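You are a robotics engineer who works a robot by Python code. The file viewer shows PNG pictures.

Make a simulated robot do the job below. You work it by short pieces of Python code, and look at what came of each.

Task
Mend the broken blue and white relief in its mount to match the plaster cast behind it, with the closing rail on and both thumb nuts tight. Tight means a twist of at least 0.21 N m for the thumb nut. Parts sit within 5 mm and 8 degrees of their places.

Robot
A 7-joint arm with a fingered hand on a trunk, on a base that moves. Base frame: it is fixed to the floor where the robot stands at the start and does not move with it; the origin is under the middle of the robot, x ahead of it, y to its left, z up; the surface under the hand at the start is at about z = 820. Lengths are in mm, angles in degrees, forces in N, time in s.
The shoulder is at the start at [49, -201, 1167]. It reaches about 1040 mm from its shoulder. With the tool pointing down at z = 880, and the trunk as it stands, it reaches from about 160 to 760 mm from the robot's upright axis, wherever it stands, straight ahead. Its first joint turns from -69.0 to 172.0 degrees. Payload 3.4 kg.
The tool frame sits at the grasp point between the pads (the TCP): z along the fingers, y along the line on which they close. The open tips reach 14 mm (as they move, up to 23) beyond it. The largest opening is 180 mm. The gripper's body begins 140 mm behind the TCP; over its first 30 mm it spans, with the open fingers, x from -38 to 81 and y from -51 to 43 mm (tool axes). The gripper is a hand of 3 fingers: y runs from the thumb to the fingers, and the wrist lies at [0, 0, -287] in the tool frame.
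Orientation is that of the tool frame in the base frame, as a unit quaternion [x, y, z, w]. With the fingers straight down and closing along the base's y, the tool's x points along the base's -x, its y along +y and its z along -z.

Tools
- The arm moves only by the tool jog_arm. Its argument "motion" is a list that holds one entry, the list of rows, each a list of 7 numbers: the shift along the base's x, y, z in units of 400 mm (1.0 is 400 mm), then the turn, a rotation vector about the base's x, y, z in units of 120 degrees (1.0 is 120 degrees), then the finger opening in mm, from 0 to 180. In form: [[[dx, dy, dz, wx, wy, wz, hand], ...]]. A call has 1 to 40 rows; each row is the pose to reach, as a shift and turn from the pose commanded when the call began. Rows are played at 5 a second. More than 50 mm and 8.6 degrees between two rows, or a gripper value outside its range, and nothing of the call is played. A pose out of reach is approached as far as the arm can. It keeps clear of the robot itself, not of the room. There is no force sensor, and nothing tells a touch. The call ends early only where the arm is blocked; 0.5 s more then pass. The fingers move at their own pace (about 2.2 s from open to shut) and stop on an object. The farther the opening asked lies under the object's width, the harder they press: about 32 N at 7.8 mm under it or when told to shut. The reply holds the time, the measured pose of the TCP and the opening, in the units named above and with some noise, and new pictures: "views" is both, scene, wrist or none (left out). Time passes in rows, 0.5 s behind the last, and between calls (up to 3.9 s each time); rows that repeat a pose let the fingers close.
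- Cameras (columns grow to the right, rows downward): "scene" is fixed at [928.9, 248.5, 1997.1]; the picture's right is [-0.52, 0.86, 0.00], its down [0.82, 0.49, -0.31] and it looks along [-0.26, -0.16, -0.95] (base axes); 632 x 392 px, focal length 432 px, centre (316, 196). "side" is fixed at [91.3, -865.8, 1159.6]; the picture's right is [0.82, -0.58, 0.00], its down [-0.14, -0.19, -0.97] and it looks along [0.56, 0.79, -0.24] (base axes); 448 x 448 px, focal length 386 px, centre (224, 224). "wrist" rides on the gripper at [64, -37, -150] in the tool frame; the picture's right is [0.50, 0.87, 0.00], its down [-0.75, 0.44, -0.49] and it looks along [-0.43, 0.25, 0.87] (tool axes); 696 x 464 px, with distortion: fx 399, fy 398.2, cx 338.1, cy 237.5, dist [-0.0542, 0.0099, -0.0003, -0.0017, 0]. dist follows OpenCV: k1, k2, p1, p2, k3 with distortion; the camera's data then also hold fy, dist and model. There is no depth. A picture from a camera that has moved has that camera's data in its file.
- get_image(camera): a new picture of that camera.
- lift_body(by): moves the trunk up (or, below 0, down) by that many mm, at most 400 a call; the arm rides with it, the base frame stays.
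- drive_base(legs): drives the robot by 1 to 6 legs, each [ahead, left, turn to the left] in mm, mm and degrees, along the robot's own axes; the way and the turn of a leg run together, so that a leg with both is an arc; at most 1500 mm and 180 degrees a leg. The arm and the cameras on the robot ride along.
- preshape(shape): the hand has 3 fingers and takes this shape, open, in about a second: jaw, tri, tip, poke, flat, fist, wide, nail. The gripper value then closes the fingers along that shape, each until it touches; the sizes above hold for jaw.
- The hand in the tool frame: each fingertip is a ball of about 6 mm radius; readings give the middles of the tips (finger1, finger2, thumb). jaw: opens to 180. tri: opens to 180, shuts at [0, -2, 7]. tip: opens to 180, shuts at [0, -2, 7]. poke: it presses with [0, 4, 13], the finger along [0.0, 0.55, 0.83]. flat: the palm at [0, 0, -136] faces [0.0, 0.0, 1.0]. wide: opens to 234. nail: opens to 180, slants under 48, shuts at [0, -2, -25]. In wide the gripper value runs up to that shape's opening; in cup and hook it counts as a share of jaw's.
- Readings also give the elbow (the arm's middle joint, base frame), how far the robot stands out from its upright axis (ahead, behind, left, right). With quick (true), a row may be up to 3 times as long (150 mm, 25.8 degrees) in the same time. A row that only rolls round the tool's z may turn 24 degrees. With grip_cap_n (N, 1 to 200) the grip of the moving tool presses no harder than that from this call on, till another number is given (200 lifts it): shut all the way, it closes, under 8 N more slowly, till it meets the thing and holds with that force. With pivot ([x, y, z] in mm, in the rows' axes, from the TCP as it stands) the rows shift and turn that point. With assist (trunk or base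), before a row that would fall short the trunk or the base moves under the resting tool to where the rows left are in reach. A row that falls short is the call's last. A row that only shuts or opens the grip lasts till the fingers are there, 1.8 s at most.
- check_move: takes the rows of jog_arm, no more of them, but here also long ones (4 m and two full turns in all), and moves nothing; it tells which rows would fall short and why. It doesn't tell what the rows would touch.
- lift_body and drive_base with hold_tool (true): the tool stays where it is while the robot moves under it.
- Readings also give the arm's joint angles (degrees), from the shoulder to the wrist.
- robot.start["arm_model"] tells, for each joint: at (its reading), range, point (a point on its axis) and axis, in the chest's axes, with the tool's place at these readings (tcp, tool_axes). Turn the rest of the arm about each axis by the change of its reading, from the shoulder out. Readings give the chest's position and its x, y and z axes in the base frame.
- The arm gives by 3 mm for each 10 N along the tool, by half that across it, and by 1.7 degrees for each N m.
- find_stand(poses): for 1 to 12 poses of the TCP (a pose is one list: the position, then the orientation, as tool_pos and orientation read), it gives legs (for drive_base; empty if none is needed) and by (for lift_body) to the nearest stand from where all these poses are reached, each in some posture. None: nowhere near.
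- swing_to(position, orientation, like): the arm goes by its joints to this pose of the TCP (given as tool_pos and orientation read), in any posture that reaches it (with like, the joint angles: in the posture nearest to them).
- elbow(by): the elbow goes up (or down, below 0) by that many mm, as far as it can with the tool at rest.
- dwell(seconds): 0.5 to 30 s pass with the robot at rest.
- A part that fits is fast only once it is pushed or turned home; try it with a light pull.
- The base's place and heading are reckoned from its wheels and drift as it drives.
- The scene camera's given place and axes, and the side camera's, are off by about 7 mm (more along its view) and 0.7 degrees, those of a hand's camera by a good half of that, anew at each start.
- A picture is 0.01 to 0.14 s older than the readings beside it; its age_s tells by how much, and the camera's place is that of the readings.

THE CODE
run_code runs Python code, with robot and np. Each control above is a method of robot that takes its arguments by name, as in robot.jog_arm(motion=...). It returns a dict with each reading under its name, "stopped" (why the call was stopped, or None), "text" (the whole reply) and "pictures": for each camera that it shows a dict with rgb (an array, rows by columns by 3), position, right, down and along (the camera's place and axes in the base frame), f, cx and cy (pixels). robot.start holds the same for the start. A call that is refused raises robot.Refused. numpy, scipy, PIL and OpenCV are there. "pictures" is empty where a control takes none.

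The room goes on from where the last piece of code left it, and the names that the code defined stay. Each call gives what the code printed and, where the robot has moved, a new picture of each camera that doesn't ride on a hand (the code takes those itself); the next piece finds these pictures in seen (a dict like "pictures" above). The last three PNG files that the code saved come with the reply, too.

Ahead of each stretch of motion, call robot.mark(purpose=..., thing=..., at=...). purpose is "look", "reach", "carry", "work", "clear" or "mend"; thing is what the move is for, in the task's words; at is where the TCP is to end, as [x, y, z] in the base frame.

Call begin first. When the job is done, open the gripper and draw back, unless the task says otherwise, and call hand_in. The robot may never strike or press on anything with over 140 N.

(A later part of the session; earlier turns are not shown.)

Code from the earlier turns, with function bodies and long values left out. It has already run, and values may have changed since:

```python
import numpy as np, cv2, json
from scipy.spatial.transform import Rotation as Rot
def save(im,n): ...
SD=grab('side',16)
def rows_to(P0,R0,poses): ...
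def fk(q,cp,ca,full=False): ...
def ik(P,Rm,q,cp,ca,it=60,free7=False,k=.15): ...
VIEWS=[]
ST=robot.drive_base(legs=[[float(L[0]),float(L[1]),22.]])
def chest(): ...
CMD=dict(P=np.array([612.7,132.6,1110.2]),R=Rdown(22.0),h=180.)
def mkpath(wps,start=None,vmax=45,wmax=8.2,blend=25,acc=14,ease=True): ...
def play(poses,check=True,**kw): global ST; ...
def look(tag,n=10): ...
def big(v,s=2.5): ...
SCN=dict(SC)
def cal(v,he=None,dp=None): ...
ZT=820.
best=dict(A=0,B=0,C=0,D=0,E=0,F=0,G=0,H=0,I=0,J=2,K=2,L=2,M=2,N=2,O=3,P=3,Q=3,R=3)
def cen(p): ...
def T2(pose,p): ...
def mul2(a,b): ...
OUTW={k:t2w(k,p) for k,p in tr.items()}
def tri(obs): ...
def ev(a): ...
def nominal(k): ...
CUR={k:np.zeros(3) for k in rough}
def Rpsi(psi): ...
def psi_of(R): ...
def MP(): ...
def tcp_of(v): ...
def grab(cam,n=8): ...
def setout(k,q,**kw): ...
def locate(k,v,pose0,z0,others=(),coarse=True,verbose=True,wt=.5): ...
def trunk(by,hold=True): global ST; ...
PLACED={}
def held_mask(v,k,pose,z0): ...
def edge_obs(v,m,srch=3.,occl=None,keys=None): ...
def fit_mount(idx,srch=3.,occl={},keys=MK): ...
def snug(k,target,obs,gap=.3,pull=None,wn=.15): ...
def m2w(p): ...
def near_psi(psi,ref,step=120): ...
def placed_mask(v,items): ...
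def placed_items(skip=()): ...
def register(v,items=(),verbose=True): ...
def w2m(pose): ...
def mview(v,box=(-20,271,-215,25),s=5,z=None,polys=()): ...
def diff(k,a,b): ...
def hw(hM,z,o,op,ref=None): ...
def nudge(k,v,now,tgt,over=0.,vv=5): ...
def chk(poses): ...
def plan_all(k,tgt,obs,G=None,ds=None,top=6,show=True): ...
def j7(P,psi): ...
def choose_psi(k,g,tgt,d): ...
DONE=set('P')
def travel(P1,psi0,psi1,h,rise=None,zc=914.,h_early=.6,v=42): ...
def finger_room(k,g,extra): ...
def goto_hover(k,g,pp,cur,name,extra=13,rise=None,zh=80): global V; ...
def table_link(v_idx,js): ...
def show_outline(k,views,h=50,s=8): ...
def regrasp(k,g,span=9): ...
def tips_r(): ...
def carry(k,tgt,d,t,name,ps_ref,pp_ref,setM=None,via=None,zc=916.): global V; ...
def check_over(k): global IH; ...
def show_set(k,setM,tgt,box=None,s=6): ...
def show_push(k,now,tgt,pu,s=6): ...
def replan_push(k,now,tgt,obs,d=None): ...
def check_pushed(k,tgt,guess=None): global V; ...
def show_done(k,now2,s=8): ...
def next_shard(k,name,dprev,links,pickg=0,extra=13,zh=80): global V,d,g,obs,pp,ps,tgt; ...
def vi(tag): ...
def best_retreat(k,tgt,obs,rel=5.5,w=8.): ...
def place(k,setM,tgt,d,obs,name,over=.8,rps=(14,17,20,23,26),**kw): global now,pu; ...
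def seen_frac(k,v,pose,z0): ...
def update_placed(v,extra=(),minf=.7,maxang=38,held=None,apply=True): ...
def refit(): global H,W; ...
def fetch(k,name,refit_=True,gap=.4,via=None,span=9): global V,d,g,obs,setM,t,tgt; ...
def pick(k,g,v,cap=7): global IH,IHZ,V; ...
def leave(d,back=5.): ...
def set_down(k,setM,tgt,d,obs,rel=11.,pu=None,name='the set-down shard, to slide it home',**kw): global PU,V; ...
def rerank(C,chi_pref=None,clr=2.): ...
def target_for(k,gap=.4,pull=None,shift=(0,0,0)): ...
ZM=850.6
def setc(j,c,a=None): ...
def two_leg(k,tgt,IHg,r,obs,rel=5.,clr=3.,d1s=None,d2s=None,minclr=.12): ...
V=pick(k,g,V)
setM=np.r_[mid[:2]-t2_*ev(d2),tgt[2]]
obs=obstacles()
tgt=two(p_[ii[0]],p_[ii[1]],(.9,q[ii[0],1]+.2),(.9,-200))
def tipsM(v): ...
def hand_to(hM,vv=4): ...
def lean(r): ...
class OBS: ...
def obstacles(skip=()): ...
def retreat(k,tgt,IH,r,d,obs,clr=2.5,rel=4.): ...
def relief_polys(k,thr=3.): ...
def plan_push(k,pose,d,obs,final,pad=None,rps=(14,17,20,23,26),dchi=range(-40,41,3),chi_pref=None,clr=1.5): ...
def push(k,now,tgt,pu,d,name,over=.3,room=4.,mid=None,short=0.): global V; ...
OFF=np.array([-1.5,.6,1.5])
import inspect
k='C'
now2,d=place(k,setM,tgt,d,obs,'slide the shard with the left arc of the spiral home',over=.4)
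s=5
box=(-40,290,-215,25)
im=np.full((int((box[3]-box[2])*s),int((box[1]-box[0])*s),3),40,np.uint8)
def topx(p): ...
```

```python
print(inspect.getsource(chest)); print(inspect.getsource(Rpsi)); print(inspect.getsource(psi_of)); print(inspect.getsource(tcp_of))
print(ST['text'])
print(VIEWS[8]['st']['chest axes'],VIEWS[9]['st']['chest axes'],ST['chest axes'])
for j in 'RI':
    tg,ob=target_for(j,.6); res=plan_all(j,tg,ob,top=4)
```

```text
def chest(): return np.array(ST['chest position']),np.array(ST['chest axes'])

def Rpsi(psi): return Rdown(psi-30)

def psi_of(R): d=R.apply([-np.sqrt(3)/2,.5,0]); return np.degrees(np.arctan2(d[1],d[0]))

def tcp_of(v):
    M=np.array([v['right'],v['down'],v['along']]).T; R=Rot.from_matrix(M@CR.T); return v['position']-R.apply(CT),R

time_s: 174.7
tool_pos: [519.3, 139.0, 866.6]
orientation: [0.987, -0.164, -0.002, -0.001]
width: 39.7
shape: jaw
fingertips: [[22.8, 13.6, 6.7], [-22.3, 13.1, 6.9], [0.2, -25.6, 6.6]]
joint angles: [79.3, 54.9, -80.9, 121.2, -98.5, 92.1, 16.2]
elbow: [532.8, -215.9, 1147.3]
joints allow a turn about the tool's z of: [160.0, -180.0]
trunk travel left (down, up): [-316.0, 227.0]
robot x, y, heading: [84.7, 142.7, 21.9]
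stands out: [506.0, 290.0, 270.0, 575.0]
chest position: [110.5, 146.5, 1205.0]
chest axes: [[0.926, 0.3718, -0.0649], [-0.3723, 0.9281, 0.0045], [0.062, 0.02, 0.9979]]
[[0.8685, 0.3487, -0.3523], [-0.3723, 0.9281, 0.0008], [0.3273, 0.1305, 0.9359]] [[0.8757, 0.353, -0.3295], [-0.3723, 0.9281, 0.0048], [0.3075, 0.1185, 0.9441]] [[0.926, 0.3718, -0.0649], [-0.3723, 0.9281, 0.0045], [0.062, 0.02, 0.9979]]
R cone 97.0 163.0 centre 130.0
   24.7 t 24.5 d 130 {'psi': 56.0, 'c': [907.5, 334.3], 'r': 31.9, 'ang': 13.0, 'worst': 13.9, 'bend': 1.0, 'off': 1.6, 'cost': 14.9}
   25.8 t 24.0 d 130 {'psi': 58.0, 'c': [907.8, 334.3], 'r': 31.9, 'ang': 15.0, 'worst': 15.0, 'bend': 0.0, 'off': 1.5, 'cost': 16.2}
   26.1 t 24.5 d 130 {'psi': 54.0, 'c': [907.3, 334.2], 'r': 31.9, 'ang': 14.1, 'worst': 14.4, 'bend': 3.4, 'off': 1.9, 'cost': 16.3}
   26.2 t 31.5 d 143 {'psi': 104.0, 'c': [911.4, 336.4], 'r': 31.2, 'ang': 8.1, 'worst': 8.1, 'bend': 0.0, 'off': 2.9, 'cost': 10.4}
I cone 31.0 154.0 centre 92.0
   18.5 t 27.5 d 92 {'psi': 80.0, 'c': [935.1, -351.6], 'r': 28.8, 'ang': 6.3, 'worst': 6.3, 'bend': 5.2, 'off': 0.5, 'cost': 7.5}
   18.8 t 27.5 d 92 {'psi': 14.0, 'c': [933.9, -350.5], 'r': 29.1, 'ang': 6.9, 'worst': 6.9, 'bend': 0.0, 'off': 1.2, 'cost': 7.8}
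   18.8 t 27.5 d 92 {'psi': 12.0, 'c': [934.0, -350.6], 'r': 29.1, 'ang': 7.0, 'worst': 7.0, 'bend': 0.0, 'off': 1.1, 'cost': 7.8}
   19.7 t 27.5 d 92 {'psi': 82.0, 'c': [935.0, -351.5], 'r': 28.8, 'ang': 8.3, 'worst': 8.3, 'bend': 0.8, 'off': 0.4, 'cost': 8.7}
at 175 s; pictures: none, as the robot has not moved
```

```python
def chest_at(z):
    zs=[900,960,1003,1015,1157,1211,1260,1320]; fw=[172,138,113,106,40,24,14,6]; pt=[31,25,20.6,19.2,6.5,3.4,1.8,.7]
    f=np.interp(z,zs,fw); p=np.interp(z,zs,pt); Rm=Rot.from_euler('ZY',[21.9,p],degrees=True).as_matrix()
    return np.r_[np.array([84.7,142.7])+f*ev(21.9),z],Rm.T
print(chest_at(1003),chest_at(1211))
def tiltR(psi,az,t): return Rot.from_rotvec(t*np.r_[ev(az-90),0],degrees=True)*Rpsi(psi)
print(tiltR(0,0,10).apply([0,0,1]))
for z in(1100,1050,1003,960):
    cp,ca=chest_at(z); print('chest',z)
    for nm,P,R in [('Rhov',[907.5,334,900],Rpsi(180)),('Rgrip',[907.5,334,838],Rpsi(180)),('Ihov',[935,-351,890],Rpsi(180)),('Igrip',[935,-351,838],Rpsi(180)),('Igrip6',[935,-351,838],tiltR(180,-28,6)),
                   ('Rset',[*m2w(np.array([109,-103])),907],Rpsi(200)),('Rpush',[*m2w(np.array([128,-135])),905],Rpsi(200)),('Iset',[*m2w(np.array([143,-102])),907],Rpsi(200)),('Ipush',[*m2w(np.array([143,-145])),905],Rpsi(200))]:
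        q,e=ik(np.array(P,float),R.as_matrix(),[125,50,-90,95,-70,95,0],cp,ca,free7=True); q,e=ik(np.array(P,float),R.as_matrix(),q,cp,ca,free7=True)
        print('  ',nm,np.round(P),q.round().astype(int),round(e,1))
```

```text
(array([ 189.54549669,  184.84761943, 1003.        ]), array([[ 0.86850997,  0.34913877, -0.35184165],
       [-0.37298778,  0.92783625,  0.        ],
       [ 0.32645144,  0.13123264,  0.93605954]])) (array([ 106.96807009,  151.65170678, 1211.        ]), array([[ 0.9262031 ,  0.37233126, -0.05930637],
       [-0.37298778,  0.92783625,  0.        ],
       [ 0.0550266 ,  0.02212055,  0.99823983]]))
[ 1.73648178e-01  6.93889390e-18 -9.84807753e-01]
chest 1100
   Rhov [908. 334. 900.] [ 110    0 -147    2  -26   95  -38] 78.3
   Rgrip [908. 334. 838.] [ 102   -5 -112    2  -68   94  -44] 160.2
   Ihov [ 935 -351  890] [ 114   39  -80    2 -110   90 -105] 349.4
   Igrip [ 935 -351  838] [ 118   57 -147   19  -31   81  -88] 191.1
   Igrip6 [ 935 -351  838] [104  49 -90   2 -91  85 -95] 117.2
   Rset [556.  83. 907.] [123  69 -99 124 -77  95  -3] 0.0
   Rpush [526.  61. 905.] [122  73 -96 130 -77  96  -1] 0.0
   Iset [560.  49. 907.] [122  74 -97 124 -78  97  -8] 0.0
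   Ipush [517.  45. 905.] [121  77 -95 132 -77  98  -2] 0.0
chest 1050
   Rhov [908. 334. 900.] [117  -1 -93   2 -87 101 -40] 54.9
   Rgrip [908. 334. 838.] [113   7 -96  14 -83  95 -31] 0.0
   Ihov [ 935 -351  890] [ 122   53  -14    2 -164  101  -96] 164.3
   Igrip [ 935 -351  838] [ 101   56   -8   19 -162  105  -91] 68.7
   Igrip6 [ 935 -351  838] [116  59 -91  11 -97  91 -87] 0.0
   Rset [556.  83. 907.] [133  69 -96 125 -71 100  -1] 0.0
   Rpush [526.  61. 905.] [132  74 -93 130 -69 102   1] 0.0
   Iset [560.  49. 907.] [132  75 -94 125 -72 103  -6] 0.0
   Ipush [517.  45. 905.] [132  77 -91 132 -69 103   0] 0.0
chest 1003
   Rhov [908. 334. 900.] [ 127    8 -102   17  -76  103  -29] 0.0
   Rgrip [908. 334. 838.] [ 123   13 -101   28  -77   97  -24] 0.0
   Ihov [ 935 -351  890] [ 133   53  -21    2 -164  105  -97] 149.9
   Igrip [ 935 -351  838] [ 112   57  -15   19 -163  109  -92] 42.9
   Igrip6 [ 935 -351  838] [128  64 -94  20 -99  96 -84] 0.0
   Rset [556.  83. 907.] [141  69 -91 125 -65 106   1] 0.0
   Rpush [526.  61. 905.] [140  73 -87 130 -62 107   4] 0.0
   Iset [560.  49. 907.] [140  74 -89 125 -65 109  -3] 0.0
   Ipush [517.  45. 905.] [139  76 -85 131 -62 109   3] 0.0
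chest 960
   Rhov [908. 334. 900.] [ 137   12 -105   26  -71  104  -24] 0.0
   Rgrip [908. 334. 838.] [ 132   17 -103   36  -73   99  -19] 0.0
   Ihov [ 935 -351  890] [ 144   54  -27    2 -164  108  -98] 138.1
   Igrip [ 935 -351  838] [ 136   55  -24    3 -164  105  -97] 106.7
   Igrip6 [ 935 -351  838] [ 140   67  -93   25 -104  101  -83] 0.0
   Rset [556.  83. 907.] [147  68 -85 124 -59 111   5] 0.0
   Rpush [526.  61. 905.] [146  71 -81 129 -55 112   7] 0.0
   Iset [560.  49. 907.] [147  73 -83 124 -59 114   0] 0.0
   Ipush [517.  45. 905.] [145  74 -78 130 -54 114   7] 0.0
at 175 s; pictures: none, as the robot has not moved
```

```python
k='R'; dprev=d
tgt,obs=target_for(k,.6); res=plan_all(k,tgt,obs,top=2); _,t,d,g=res[0]
_ch=chest; cur=near_psi(psi_of(CMD['R']),180+j7(CMD['P'],180),360)
chest=lambda: chest_at(1003)
pp,ps,_=choose_psi(k,g,tgt,d); chest=_ch
print(pp,ps,cur)
assert 130<pp%360<330
cw=T2(CUR[k],g['c']); print('room',np.round(finger_room(k,g,13),1))
robot.mark(purpose='reach',thing='relief shard with the centre of the spiral',at=[*cw,ZT+16.5])
play(mkpath(travel([735,325,918],cur,pp,2*(g['r']+13-6),rise=leave(dprev))))
trunk(-205)
play(mkpath([dict(P=np.r_[cw,ZT+76]-OFF,v=36)]))
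V=look('R_hover'); table_link(len(VIEWS)-1,(1,2,3,vi('N_hover'))); locate(k,V,CUR[k],ZT)
save(show_outline(k,[V,VIEWS[best[k]]],h=45),'o1.png'); save(big(V,2),'o2.png')
```

```text
R cone 97.0 163.0 centre 130.0
   24.7 t 24.5 d 130 {'psi': 56.0, 'c': [907.5, 334.3], 'r': 31.9, 'ang': 13.0, 'worst': 13.9, 'bend': 1.0, 'off': 1.6, 'cost': 14.9}
   25.8 t 24.0 d 130 {'psi': 58.0, 'c': [907.8, 334.3], 'r': 31.9, 'ang': 15.0, 'worst': 15.0, 'bend': 0.0, 'off': 1.5, 'cost': 16.2}
yaw options [(np.float64(143.0), np.float64(176.0), np.float64(166.0), np.float64(191.0))] j7=0 at 155 201
176.0 166.4 191.10241966888597
room [71.4 12.6]
t 177.7 rows 12 cmd [735. 325. 918.] err [-1.7  0.  -0.1] [-0.   0.3  0. ] w 76.7 q [ 89  22 -79  61 -98  96   4] chest [110.8, 148.8, 1205.4] 
trunk t 181.2 None err [-1.1  0.8  0.4] q [117  25 -68  73 -91 115  15] chest [189.9, 181.6, 1006.0] pitch 20.2 [-111.0, 432.0] elbow [656.9, 15.4, 1060.9]
t 184.1 rows 7 cmd [909.  333.7 896. ] err [-1.9  0.5 -0.1] [-0.   0.3 -0.1] w 76.7 q [125   8 -90  20 -88 104 -23] chest [190.0, 181.8, 1006.0] 
table matches 117 dp [-0.94  0.59 -0.27 -0.01 -0.03  0.  ] offs [-2.2   1.38  0.49]
R located: centre [907.64 335.57] ang 0.78 moved [-1.11  0.18] 0.78 rms 0.211 seen 1.0
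at 184 s; pictures: scene, side, o1.png, o2.png
```

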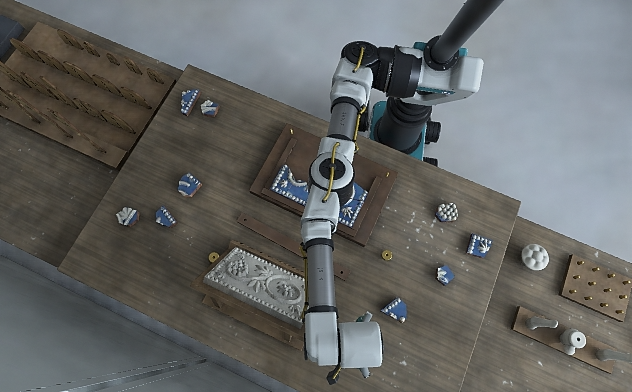

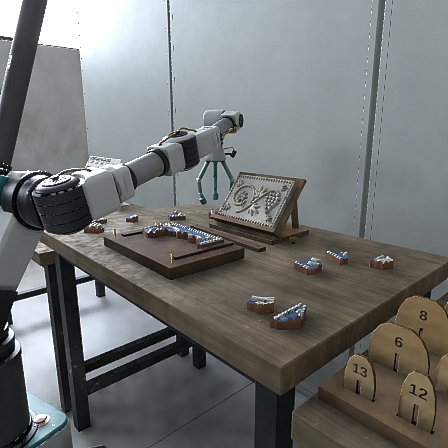

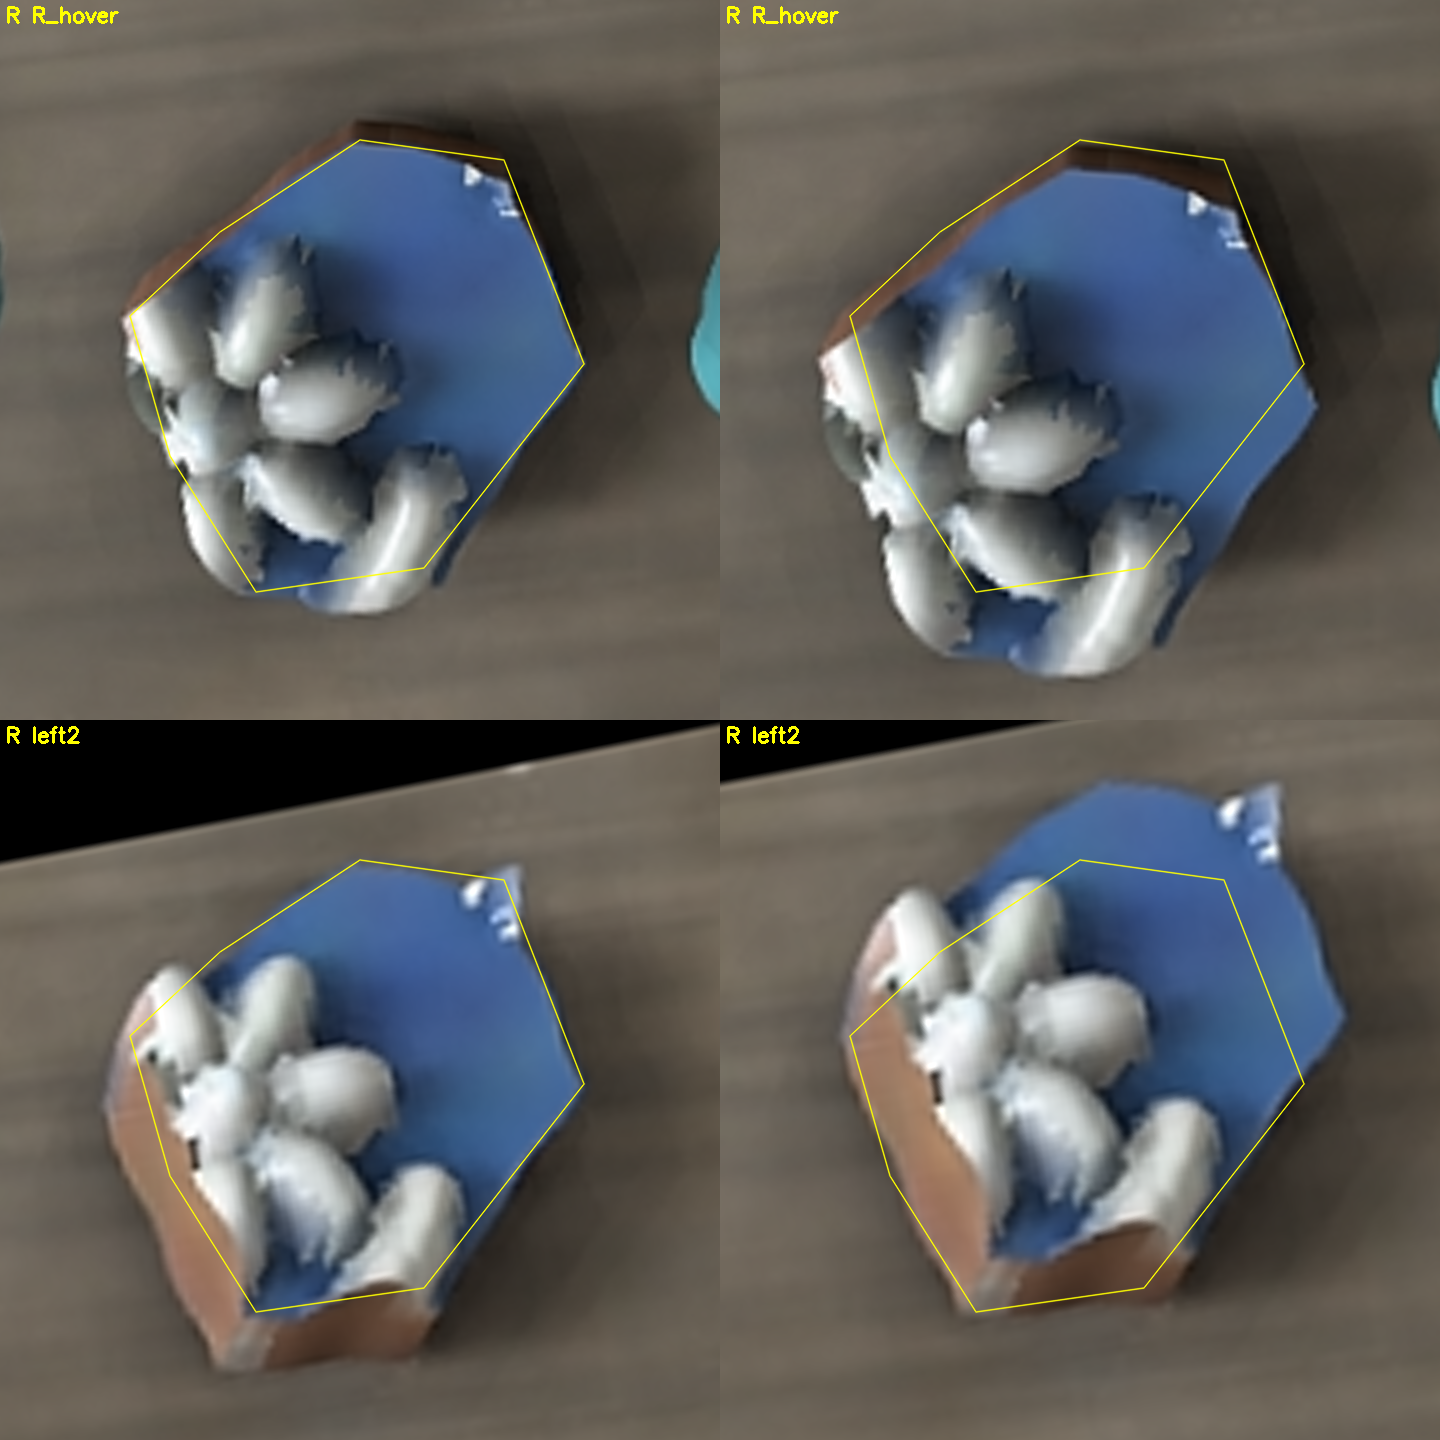

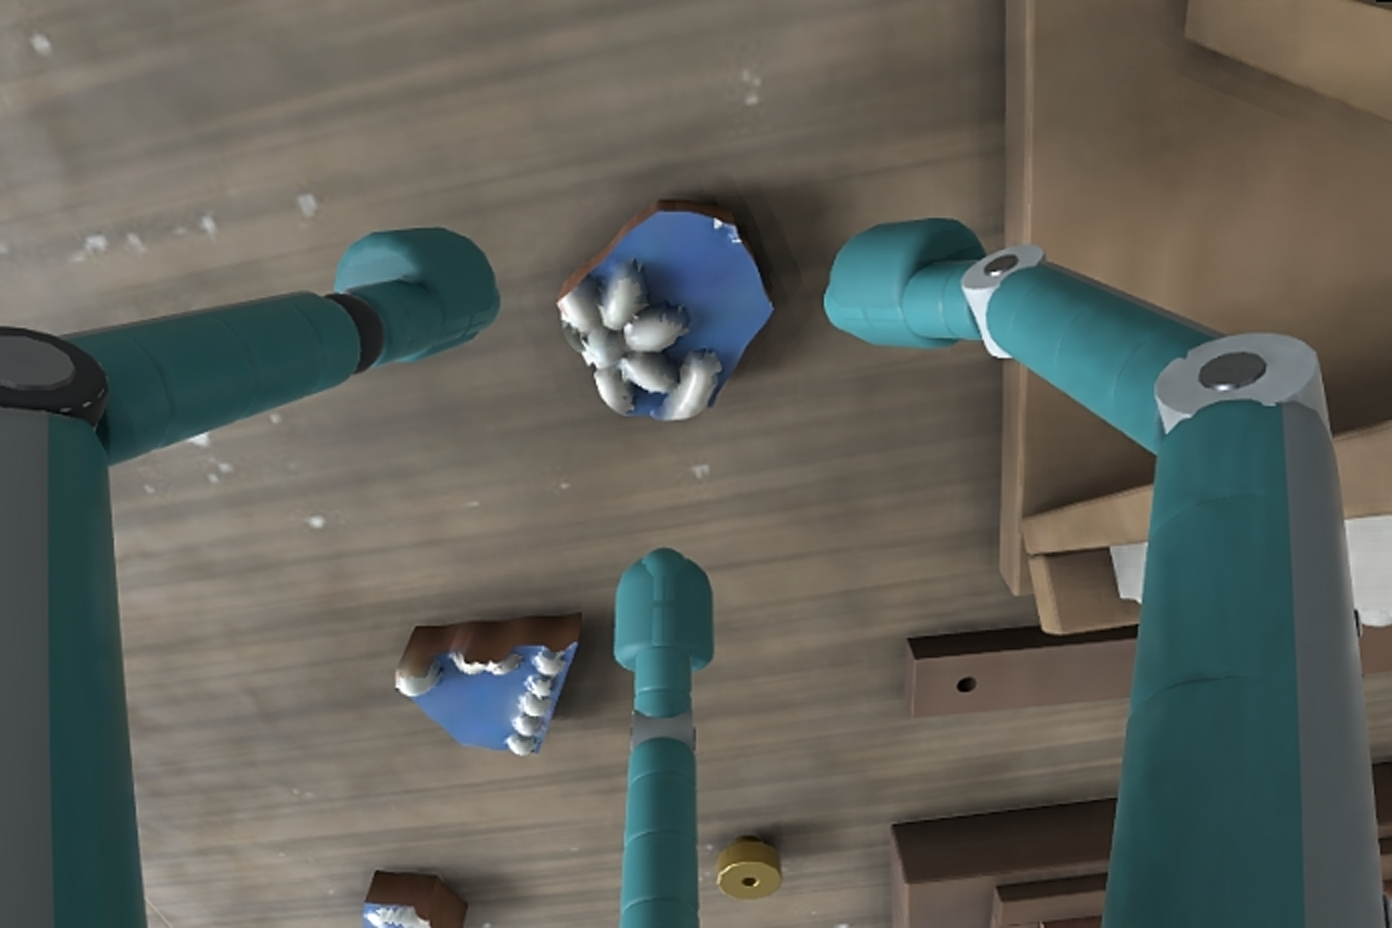

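```python
setout('R',[(358,141),(320,162),(285,185),(255,213),(220,240),(175,275),(126,318),(134,362),(165,440),(195,500),(237,585),(256,595),(300,593),(340,583),(400,581),(440,587),(462,540),(490,500),(520,450),(555,410),(582,363),(562,315),(548,265),(520,215),(503,183),(470,168),(440,156),(400,146)],h=45)
save(show_outline(k,[V,VIEWS[best[k]]],h=45),'o1.png')
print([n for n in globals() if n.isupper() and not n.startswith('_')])
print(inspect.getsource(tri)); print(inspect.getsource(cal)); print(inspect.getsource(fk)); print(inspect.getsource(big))
sd_=grab('side'); 
save(cv2.resize(sd_['rgb'][90:260,170:330],None,fx=7,fy=7,interpolation=cv2.INTER_CUBIC),'o2.png')
save(cv2.resize(robot.start['pictures']['scene']['rgb'][220:360,180:360],None,fx=7,fy=7,interpolation=cv2.INTER_CUBIC),'o3.png')
```

```text
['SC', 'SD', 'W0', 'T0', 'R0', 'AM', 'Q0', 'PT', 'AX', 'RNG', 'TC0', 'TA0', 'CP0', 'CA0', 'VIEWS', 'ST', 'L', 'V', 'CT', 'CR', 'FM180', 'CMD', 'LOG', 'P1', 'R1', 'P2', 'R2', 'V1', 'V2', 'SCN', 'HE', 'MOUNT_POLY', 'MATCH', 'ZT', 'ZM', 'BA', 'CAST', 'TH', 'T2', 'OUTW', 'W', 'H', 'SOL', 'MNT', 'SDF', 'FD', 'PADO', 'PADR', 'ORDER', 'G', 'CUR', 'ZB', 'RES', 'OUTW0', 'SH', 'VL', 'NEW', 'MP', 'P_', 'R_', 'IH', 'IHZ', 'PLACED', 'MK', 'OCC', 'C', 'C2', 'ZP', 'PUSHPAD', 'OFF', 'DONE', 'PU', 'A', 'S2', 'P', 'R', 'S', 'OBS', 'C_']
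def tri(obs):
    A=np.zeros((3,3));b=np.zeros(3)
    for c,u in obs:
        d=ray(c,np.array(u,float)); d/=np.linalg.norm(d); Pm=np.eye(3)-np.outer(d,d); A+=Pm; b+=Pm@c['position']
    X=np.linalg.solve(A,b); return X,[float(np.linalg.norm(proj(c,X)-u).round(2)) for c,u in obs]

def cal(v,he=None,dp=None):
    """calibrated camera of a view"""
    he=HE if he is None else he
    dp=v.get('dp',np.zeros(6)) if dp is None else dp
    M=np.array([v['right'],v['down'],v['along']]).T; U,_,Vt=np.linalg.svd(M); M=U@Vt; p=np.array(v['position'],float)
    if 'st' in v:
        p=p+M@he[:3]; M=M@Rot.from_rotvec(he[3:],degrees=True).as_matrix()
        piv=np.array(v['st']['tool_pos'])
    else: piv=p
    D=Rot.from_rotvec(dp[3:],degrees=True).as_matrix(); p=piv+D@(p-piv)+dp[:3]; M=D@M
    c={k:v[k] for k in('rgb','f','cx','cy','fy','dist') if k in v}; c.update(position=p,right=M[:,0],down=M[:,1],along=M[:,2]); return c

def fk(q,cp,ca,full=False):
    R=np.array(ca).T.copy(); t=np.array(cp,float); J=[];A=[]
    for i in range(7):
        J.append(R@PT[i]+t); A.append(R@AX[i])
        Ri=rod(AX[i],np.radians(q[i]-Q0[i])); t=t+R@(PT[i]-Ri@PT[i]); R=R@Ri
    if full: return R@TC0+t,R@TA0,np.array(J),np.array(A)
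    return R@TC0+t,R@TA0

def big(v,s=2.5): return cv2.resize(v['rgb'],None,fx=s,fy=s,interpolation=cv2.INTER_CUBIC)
at 184 s; pictures: o1.png, o2.png, o3.png
```

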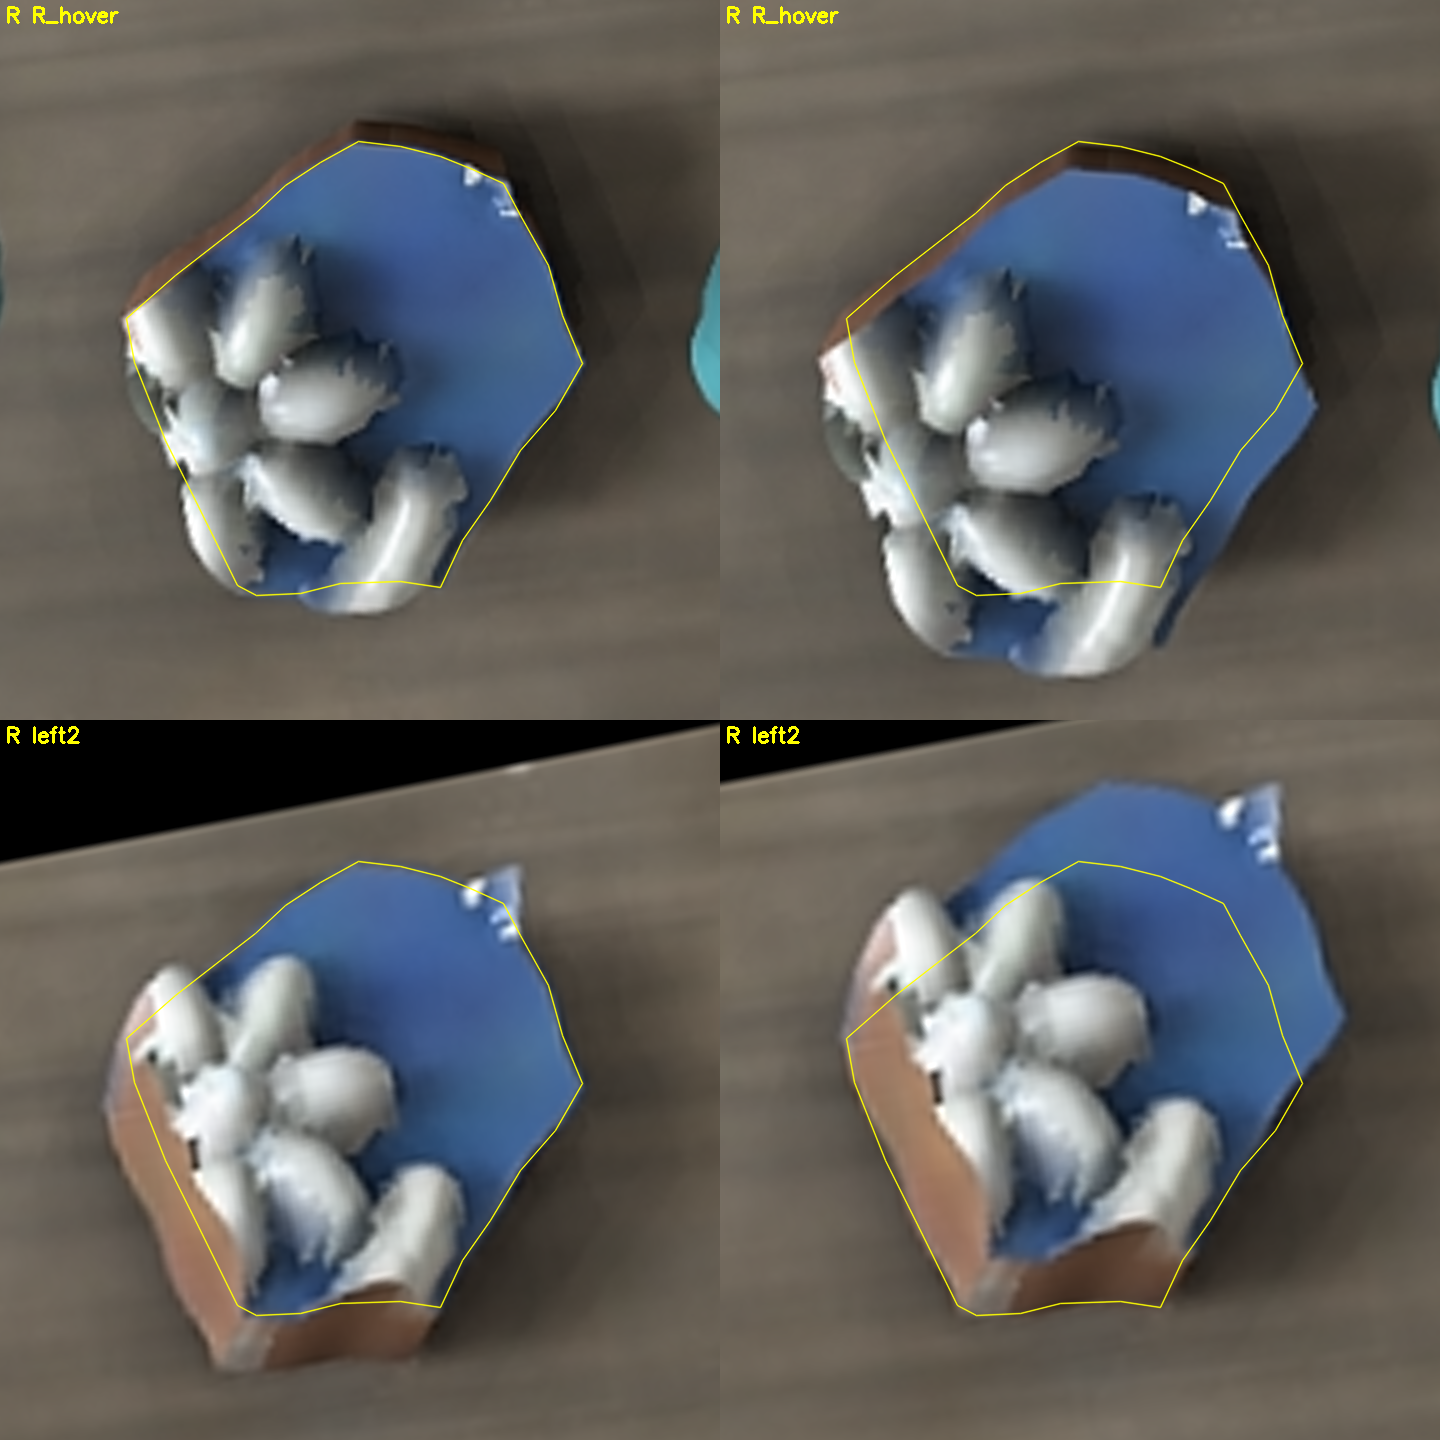

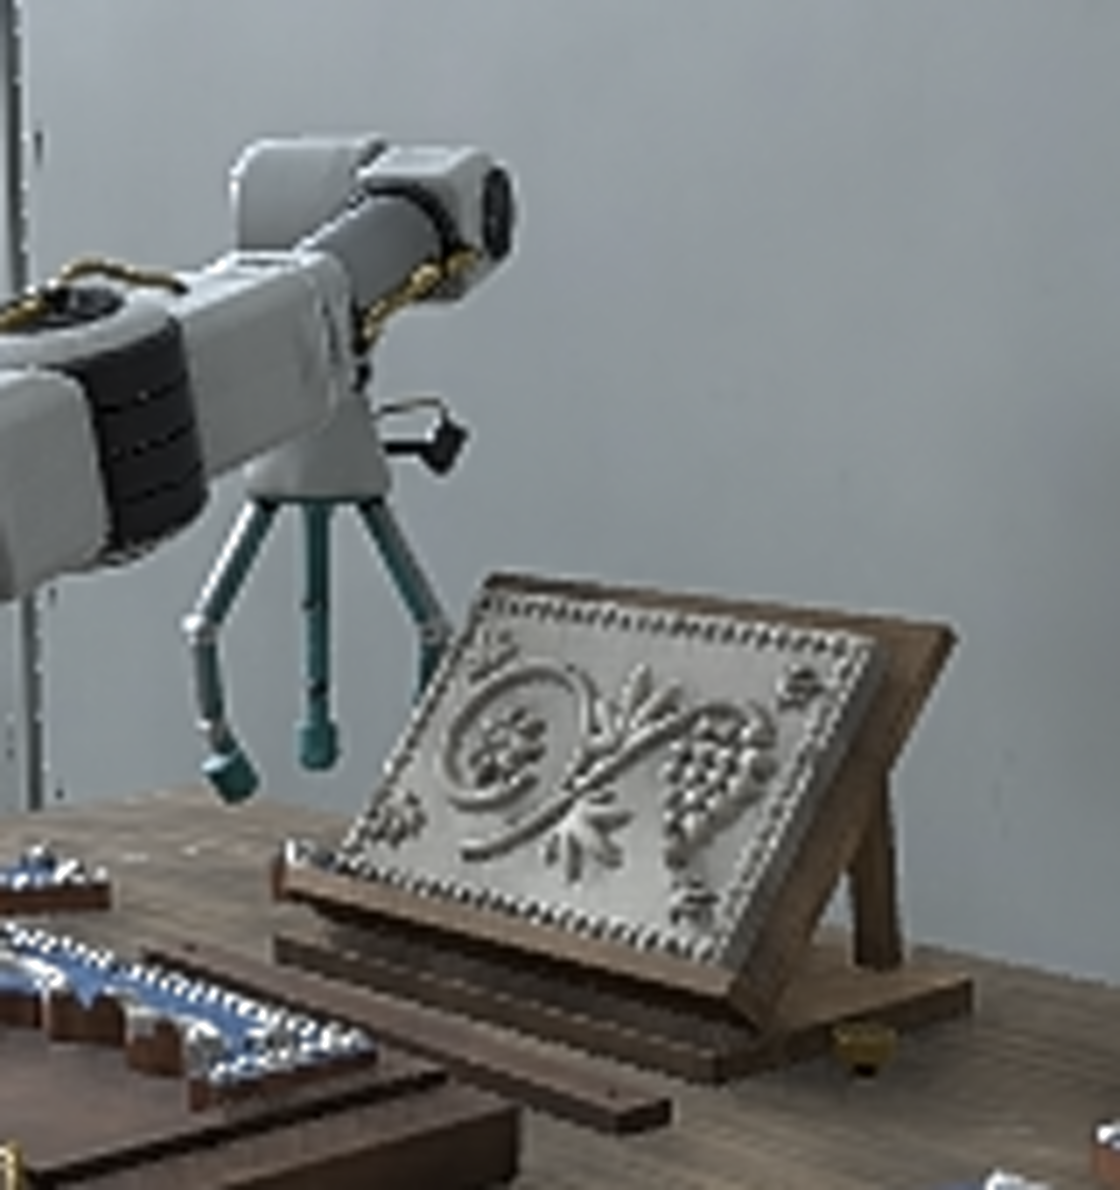

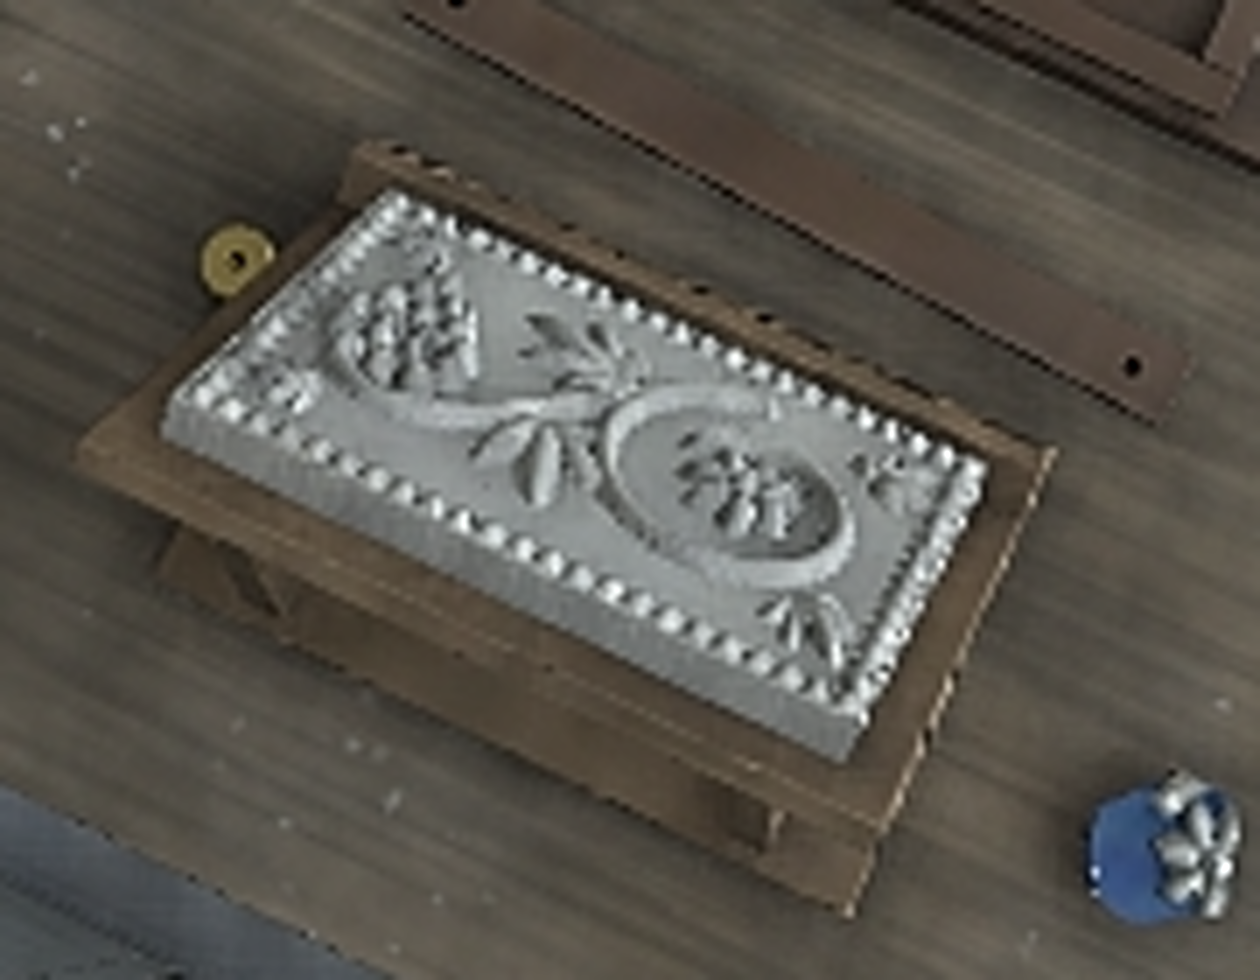

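```python
print(type(SCN),type(SD),SD.get('dp'),SCN.get('dp'))
cs=cal(SCN); cd=cal(SD)
def u_(p,o): return (o[0]+p[0]/7-.5,o[1]+p[1]/7-.5)
STAND={}
for nm,a,b in [('topL',(492,575),(880,822)),('topR',(948,622),(82,445)),('lipR',(730,995),(360,148)),('lipL',(275,868),(1055,452)),('nutR',(863,1033),(238,260)),('baseBR',(972,982),(160,572))]:
    X,e=tri([(cd,u_(a,(170,90))),(cs,u_(b,(180,220)))]); STAND[nm]=X; print(nm,X.round(1),e)
q=np.array(ST['joint angles']); cp,ca=chest()
for z in(896,838):
    q,e=ik(np.r_[CMD['P'][:2],z],CMD['R'].as_matrix(),q,cp,ca,k=0); p,Rm,J,A=fk(q,cp,ca,True); print(q.round(),e); print(J.round())
    seg=np.concatenate([np.linspace(J[i],J[i+1],30) for i in range(2,6)])
    a,b,c=STAND['topL'],STAND['topR'],STAND['lipL']; pl=np.array([a+s_*(b-a)+t_*(c-a) for s_ in np.linspace(0,1,30) for t_ in np.linspace(0,1,30)])
    D=np.linalg.norm(seg[:,None]-pl[None],axis=-1); i,j=np.unravel_index(D.argmin(),D.shape); print('least',D.min().round(),seg[i].round(),pl[j].round())
```

```text
<class 'dict'> <class 'dict'> None None
topL [ 941.7  232.5 1014. ] [0.9, 1.51]
topR [ 977.   -46.4 1015.7] [0.68, 0.94]
lipR [839.4 -64.9 871.9] [1.07, 1.19]
lipL [800.4 218.4 880.3] [1.41, 1.9]
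nutR [897.4 -85.6 851. ] [1.14, 1.29]
baseBR [1007.7  -44.5  848. ] [0.84, 1.06]
[124.   8. -90.  16. -88. 104. -25.] 4.739120204331033e-13
[[ 249.   75. 1001.]
 [ 277.    6. 1001.]
 [ 386.   33. 1029.]
 [ 631.  128. 1096.]
 [ 742.  157. 1124.]
 [ 909.  334. 1183.]
 [ 909.  334. 1128.]]
least 156.0 [ 909.  334. 1128.] [ 942.  233. 1014.]
[120.  12. -90.  26. -88. 100. -20.] 2.930425501320488e-13
[[ 249.   75. 1001.]
 [ 277.    6. 1001.]
 [ 389.   25. 1020.]
 [ 646.  100. 1065.]
 [ 755.  140. 1085.]
 [ 909.  334. 1125.]
 [ 909.  334. 1070.]]
least 120.0 [ 909.  334. 1070.] [ 942.  233. 1014.]
at 184 s; pictures: none, as the robot has not moved
```

```python
fetch(k,'relief shard with the centre of the spiral',gap=.6,via=[dict(P=[775,315,916],v=38,b=60)])
```

```text
W,H 246.7778399168527 168.30637102651656 median abs 0.2835760619165433 rms 0.650897989062374 mean 0.004257711459062444
target vs nominal [ 0.37 -0.47  0.37]
grasp {'psi': 56.0, 'c': [907.1, 334.2], 'r': 32.1, 'ang': 18.1, 'worst': 18.1, 'bend': 12.1, 'off': 1.4, 'cost': 21.1}
room [71.1 12.2]
t 187.4 rows 8 cmd [909.3 332.8 837.8] err [-2.4  1.2  0.8] [-0.   0.4  0.1] w 50.9 q [120  13 -89  28 -88 100 -18] chest [190.3, 181.6, 1006.0] 
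tips [[26.0, 15.1, 6.8], [-27.6, 15.8, 6.7], [0.3, -30.6, 6.0]] expected w 52.2
R located: centre [910.37 336.33] ang 0.63 moved [2.6  0.87] 0.63 rms 0.107 seen 0.89
grip height 16.7 tcp-plan [3.2 0.4]
cone 96.0 161.0 [(114, np.float64(24.0)), (118, np.float64(24.0)), (123, np.float64(24.0)), (128, np.float64(24.5)), (133, np.float64(25.0)), (138, np.float64(26.0)), (142, np.float64(26.5))]
t 192.0 rows 17 cmd [556.   81.1 905.8] err [-1.   0.1  1.4] [0.1 0.1 0.1] w 50.6 q [135  67 -85 125 -65 107  39] chest [187.6, 177.9, 1006.6] 
reg n 60 ['Lend', 'Lin', 'Lout', 'OF', 'OL', 'Rin', 'Rout'] med 0.05 dp [-0.17  0.61  0.94 -0.04 -0.05 -0.01] offs [-1.42  0.37  1.12] -0.04
R located: centre [555.   83.8] ang -10.21 moved [0.08 0.7 ] -0.29 rms 0.153 seen 0.9
placed moved {'P': [-0.19, -0.34, -0.19], 'E': [0.83, 0.34, 0.91], 'N': [0.49, -0.99, -1.91], 'F': [-0.16, -0.16, 0.18]}
at 192 s; pictures: scene, side, o2.png, o1.png
```

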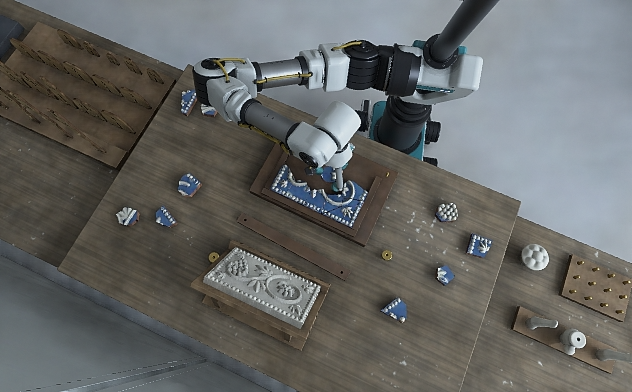

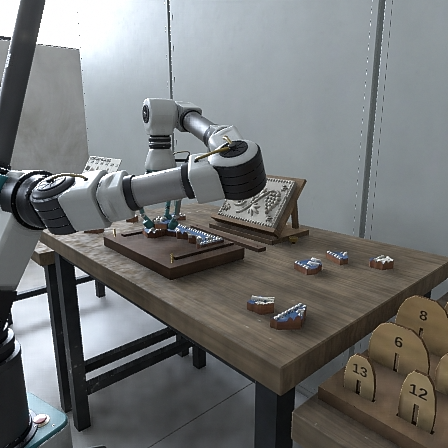

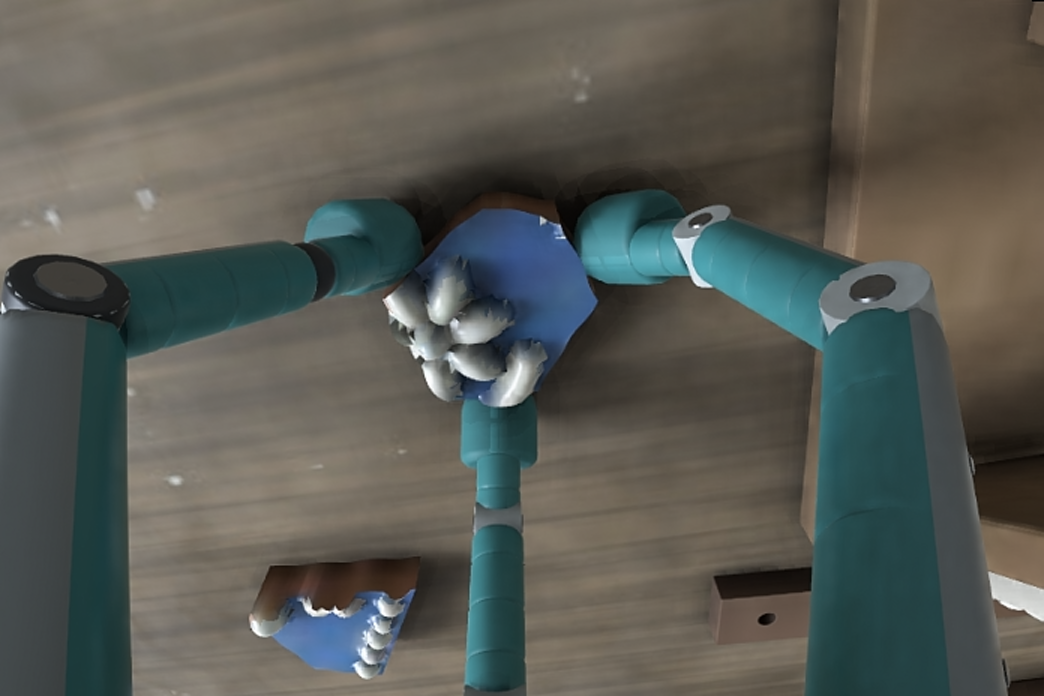

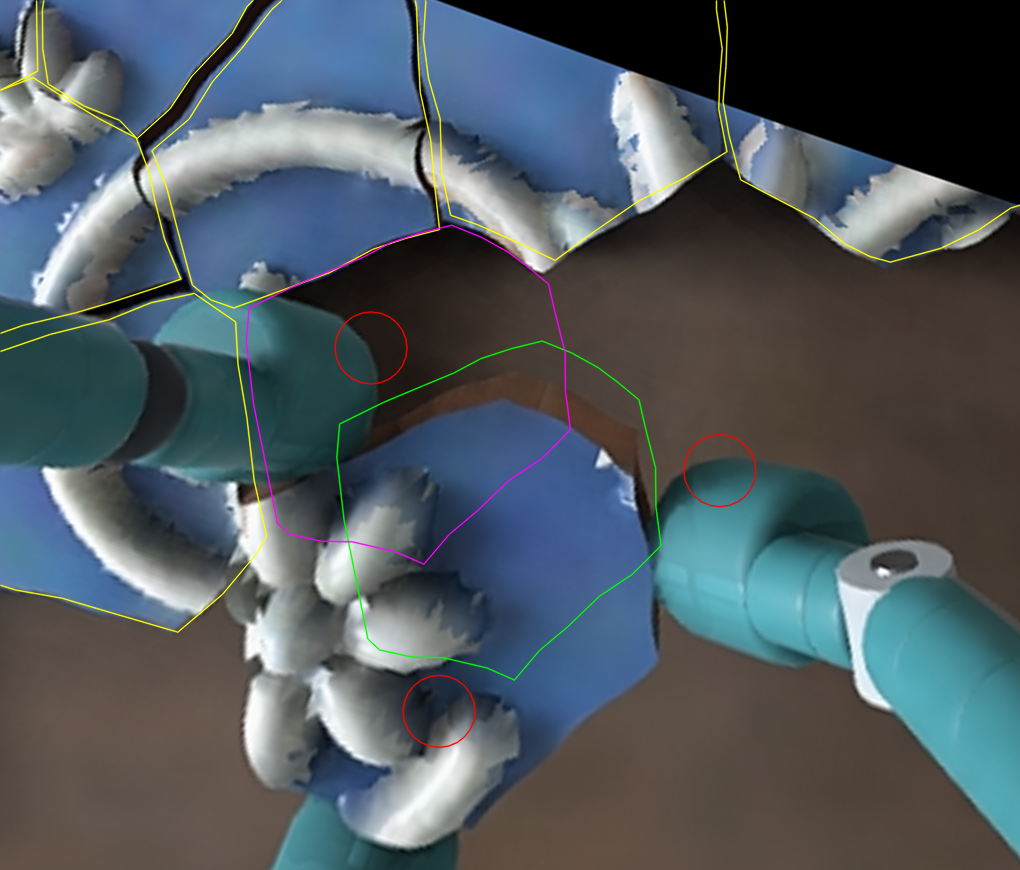

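```python
now2,d=place(k,setM,tgt,d,obs,'slide the shard with the centre of the spiral home',over=.5)
update_placed(V,extra=[(k,mul2(MP(),now2),ZM)])
```

```text
push {'hc': [120.3, -138.4], 'chi': 112.0, 'rp': 20, 'worst': 9.5, 'inc': 38.0, 'bend': 0, 'lat': [25.3, -12.3], 'cl': 4.099999904632568, 'lean': 1.1, 'cost': -2.4}
t 194.5 rows 7 cmd [555.8  80.6 865.8] err [-2.1 -0.2  0.1] [ 0.1  0.1 -0.3] w 62.2 q [132  69 -88 128 -69 103  38] chest [186.3, 177.9, 1008.7] 
t 197.0 rows 10 cmd [518.9  63.6 903.5] err [-2.   1.1  1.1] [ 0.1 -0.2 -0.2] w 28.6 q [129  70 -78 132 -64 108   1] chest [183.9, 176.5, 1014.7] 
tips r [20.6 20.2 21.6]
reg n 30 ['Lend', 'Lin', 'Lout', 'OF', 'OR', 'Rout'] med 0.08 dp [ 0.84 -0.34 -0.15  0.02 -0.02  0.02] offs [-0.21  1.39  0.8 ] -0.08
R located: centre [555.6   84.15] ang -10.53 moved [0.77 0.83] -0.65 rms 0.108 seen 1.0
vs plan [-0.75  0.84 -0.65] seen 1.0
to go [-14.33  18.47   0.65]
d 127.8 {'hc': [118.4, -138.0], 'chi': 111.0, 'rp': 20, 'worst': 10.3, 'inc': 42.6, 'bend': 0, 'lat': [25.8, -11.1], 'cl': 3.5, 'lean': 1.0, 'cost': -2.6}
start back 118 5.5 room 4.1
t 199.2 rows 9 cmd [540.   84.5 866.3] err [-2.1 -0.   0. ] [-0.2  0.  -0. ] w 28.6 q [124  67 -80 130 -70 104   1] chest [184.0, 176.7, 1014.6] 
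reg n 30 ['Lout', 'OF', 'OR', 'Rin', 'Rout'] med 0.04 dp [ 0.19 -0.51  1.   -0.03 -0.01  0.04] offs [-1.1   1.86  0.76] -0.03
R located: centre [573.04  99.63] ang -9.5 moved [ 0.35 -0.47] 0.38 rms 0.1 seen 0.85
to go [-0.5  -0.31 -0.38] gap -0.62 tips r [20.6 20.2 21.6]
placed moved {'J': [-0.98, -0.3, -0.11], 'C': [-1.09, 0.65, 0.5]}
at 199 s; pictures: scene, side, o2.png, o1.png
```

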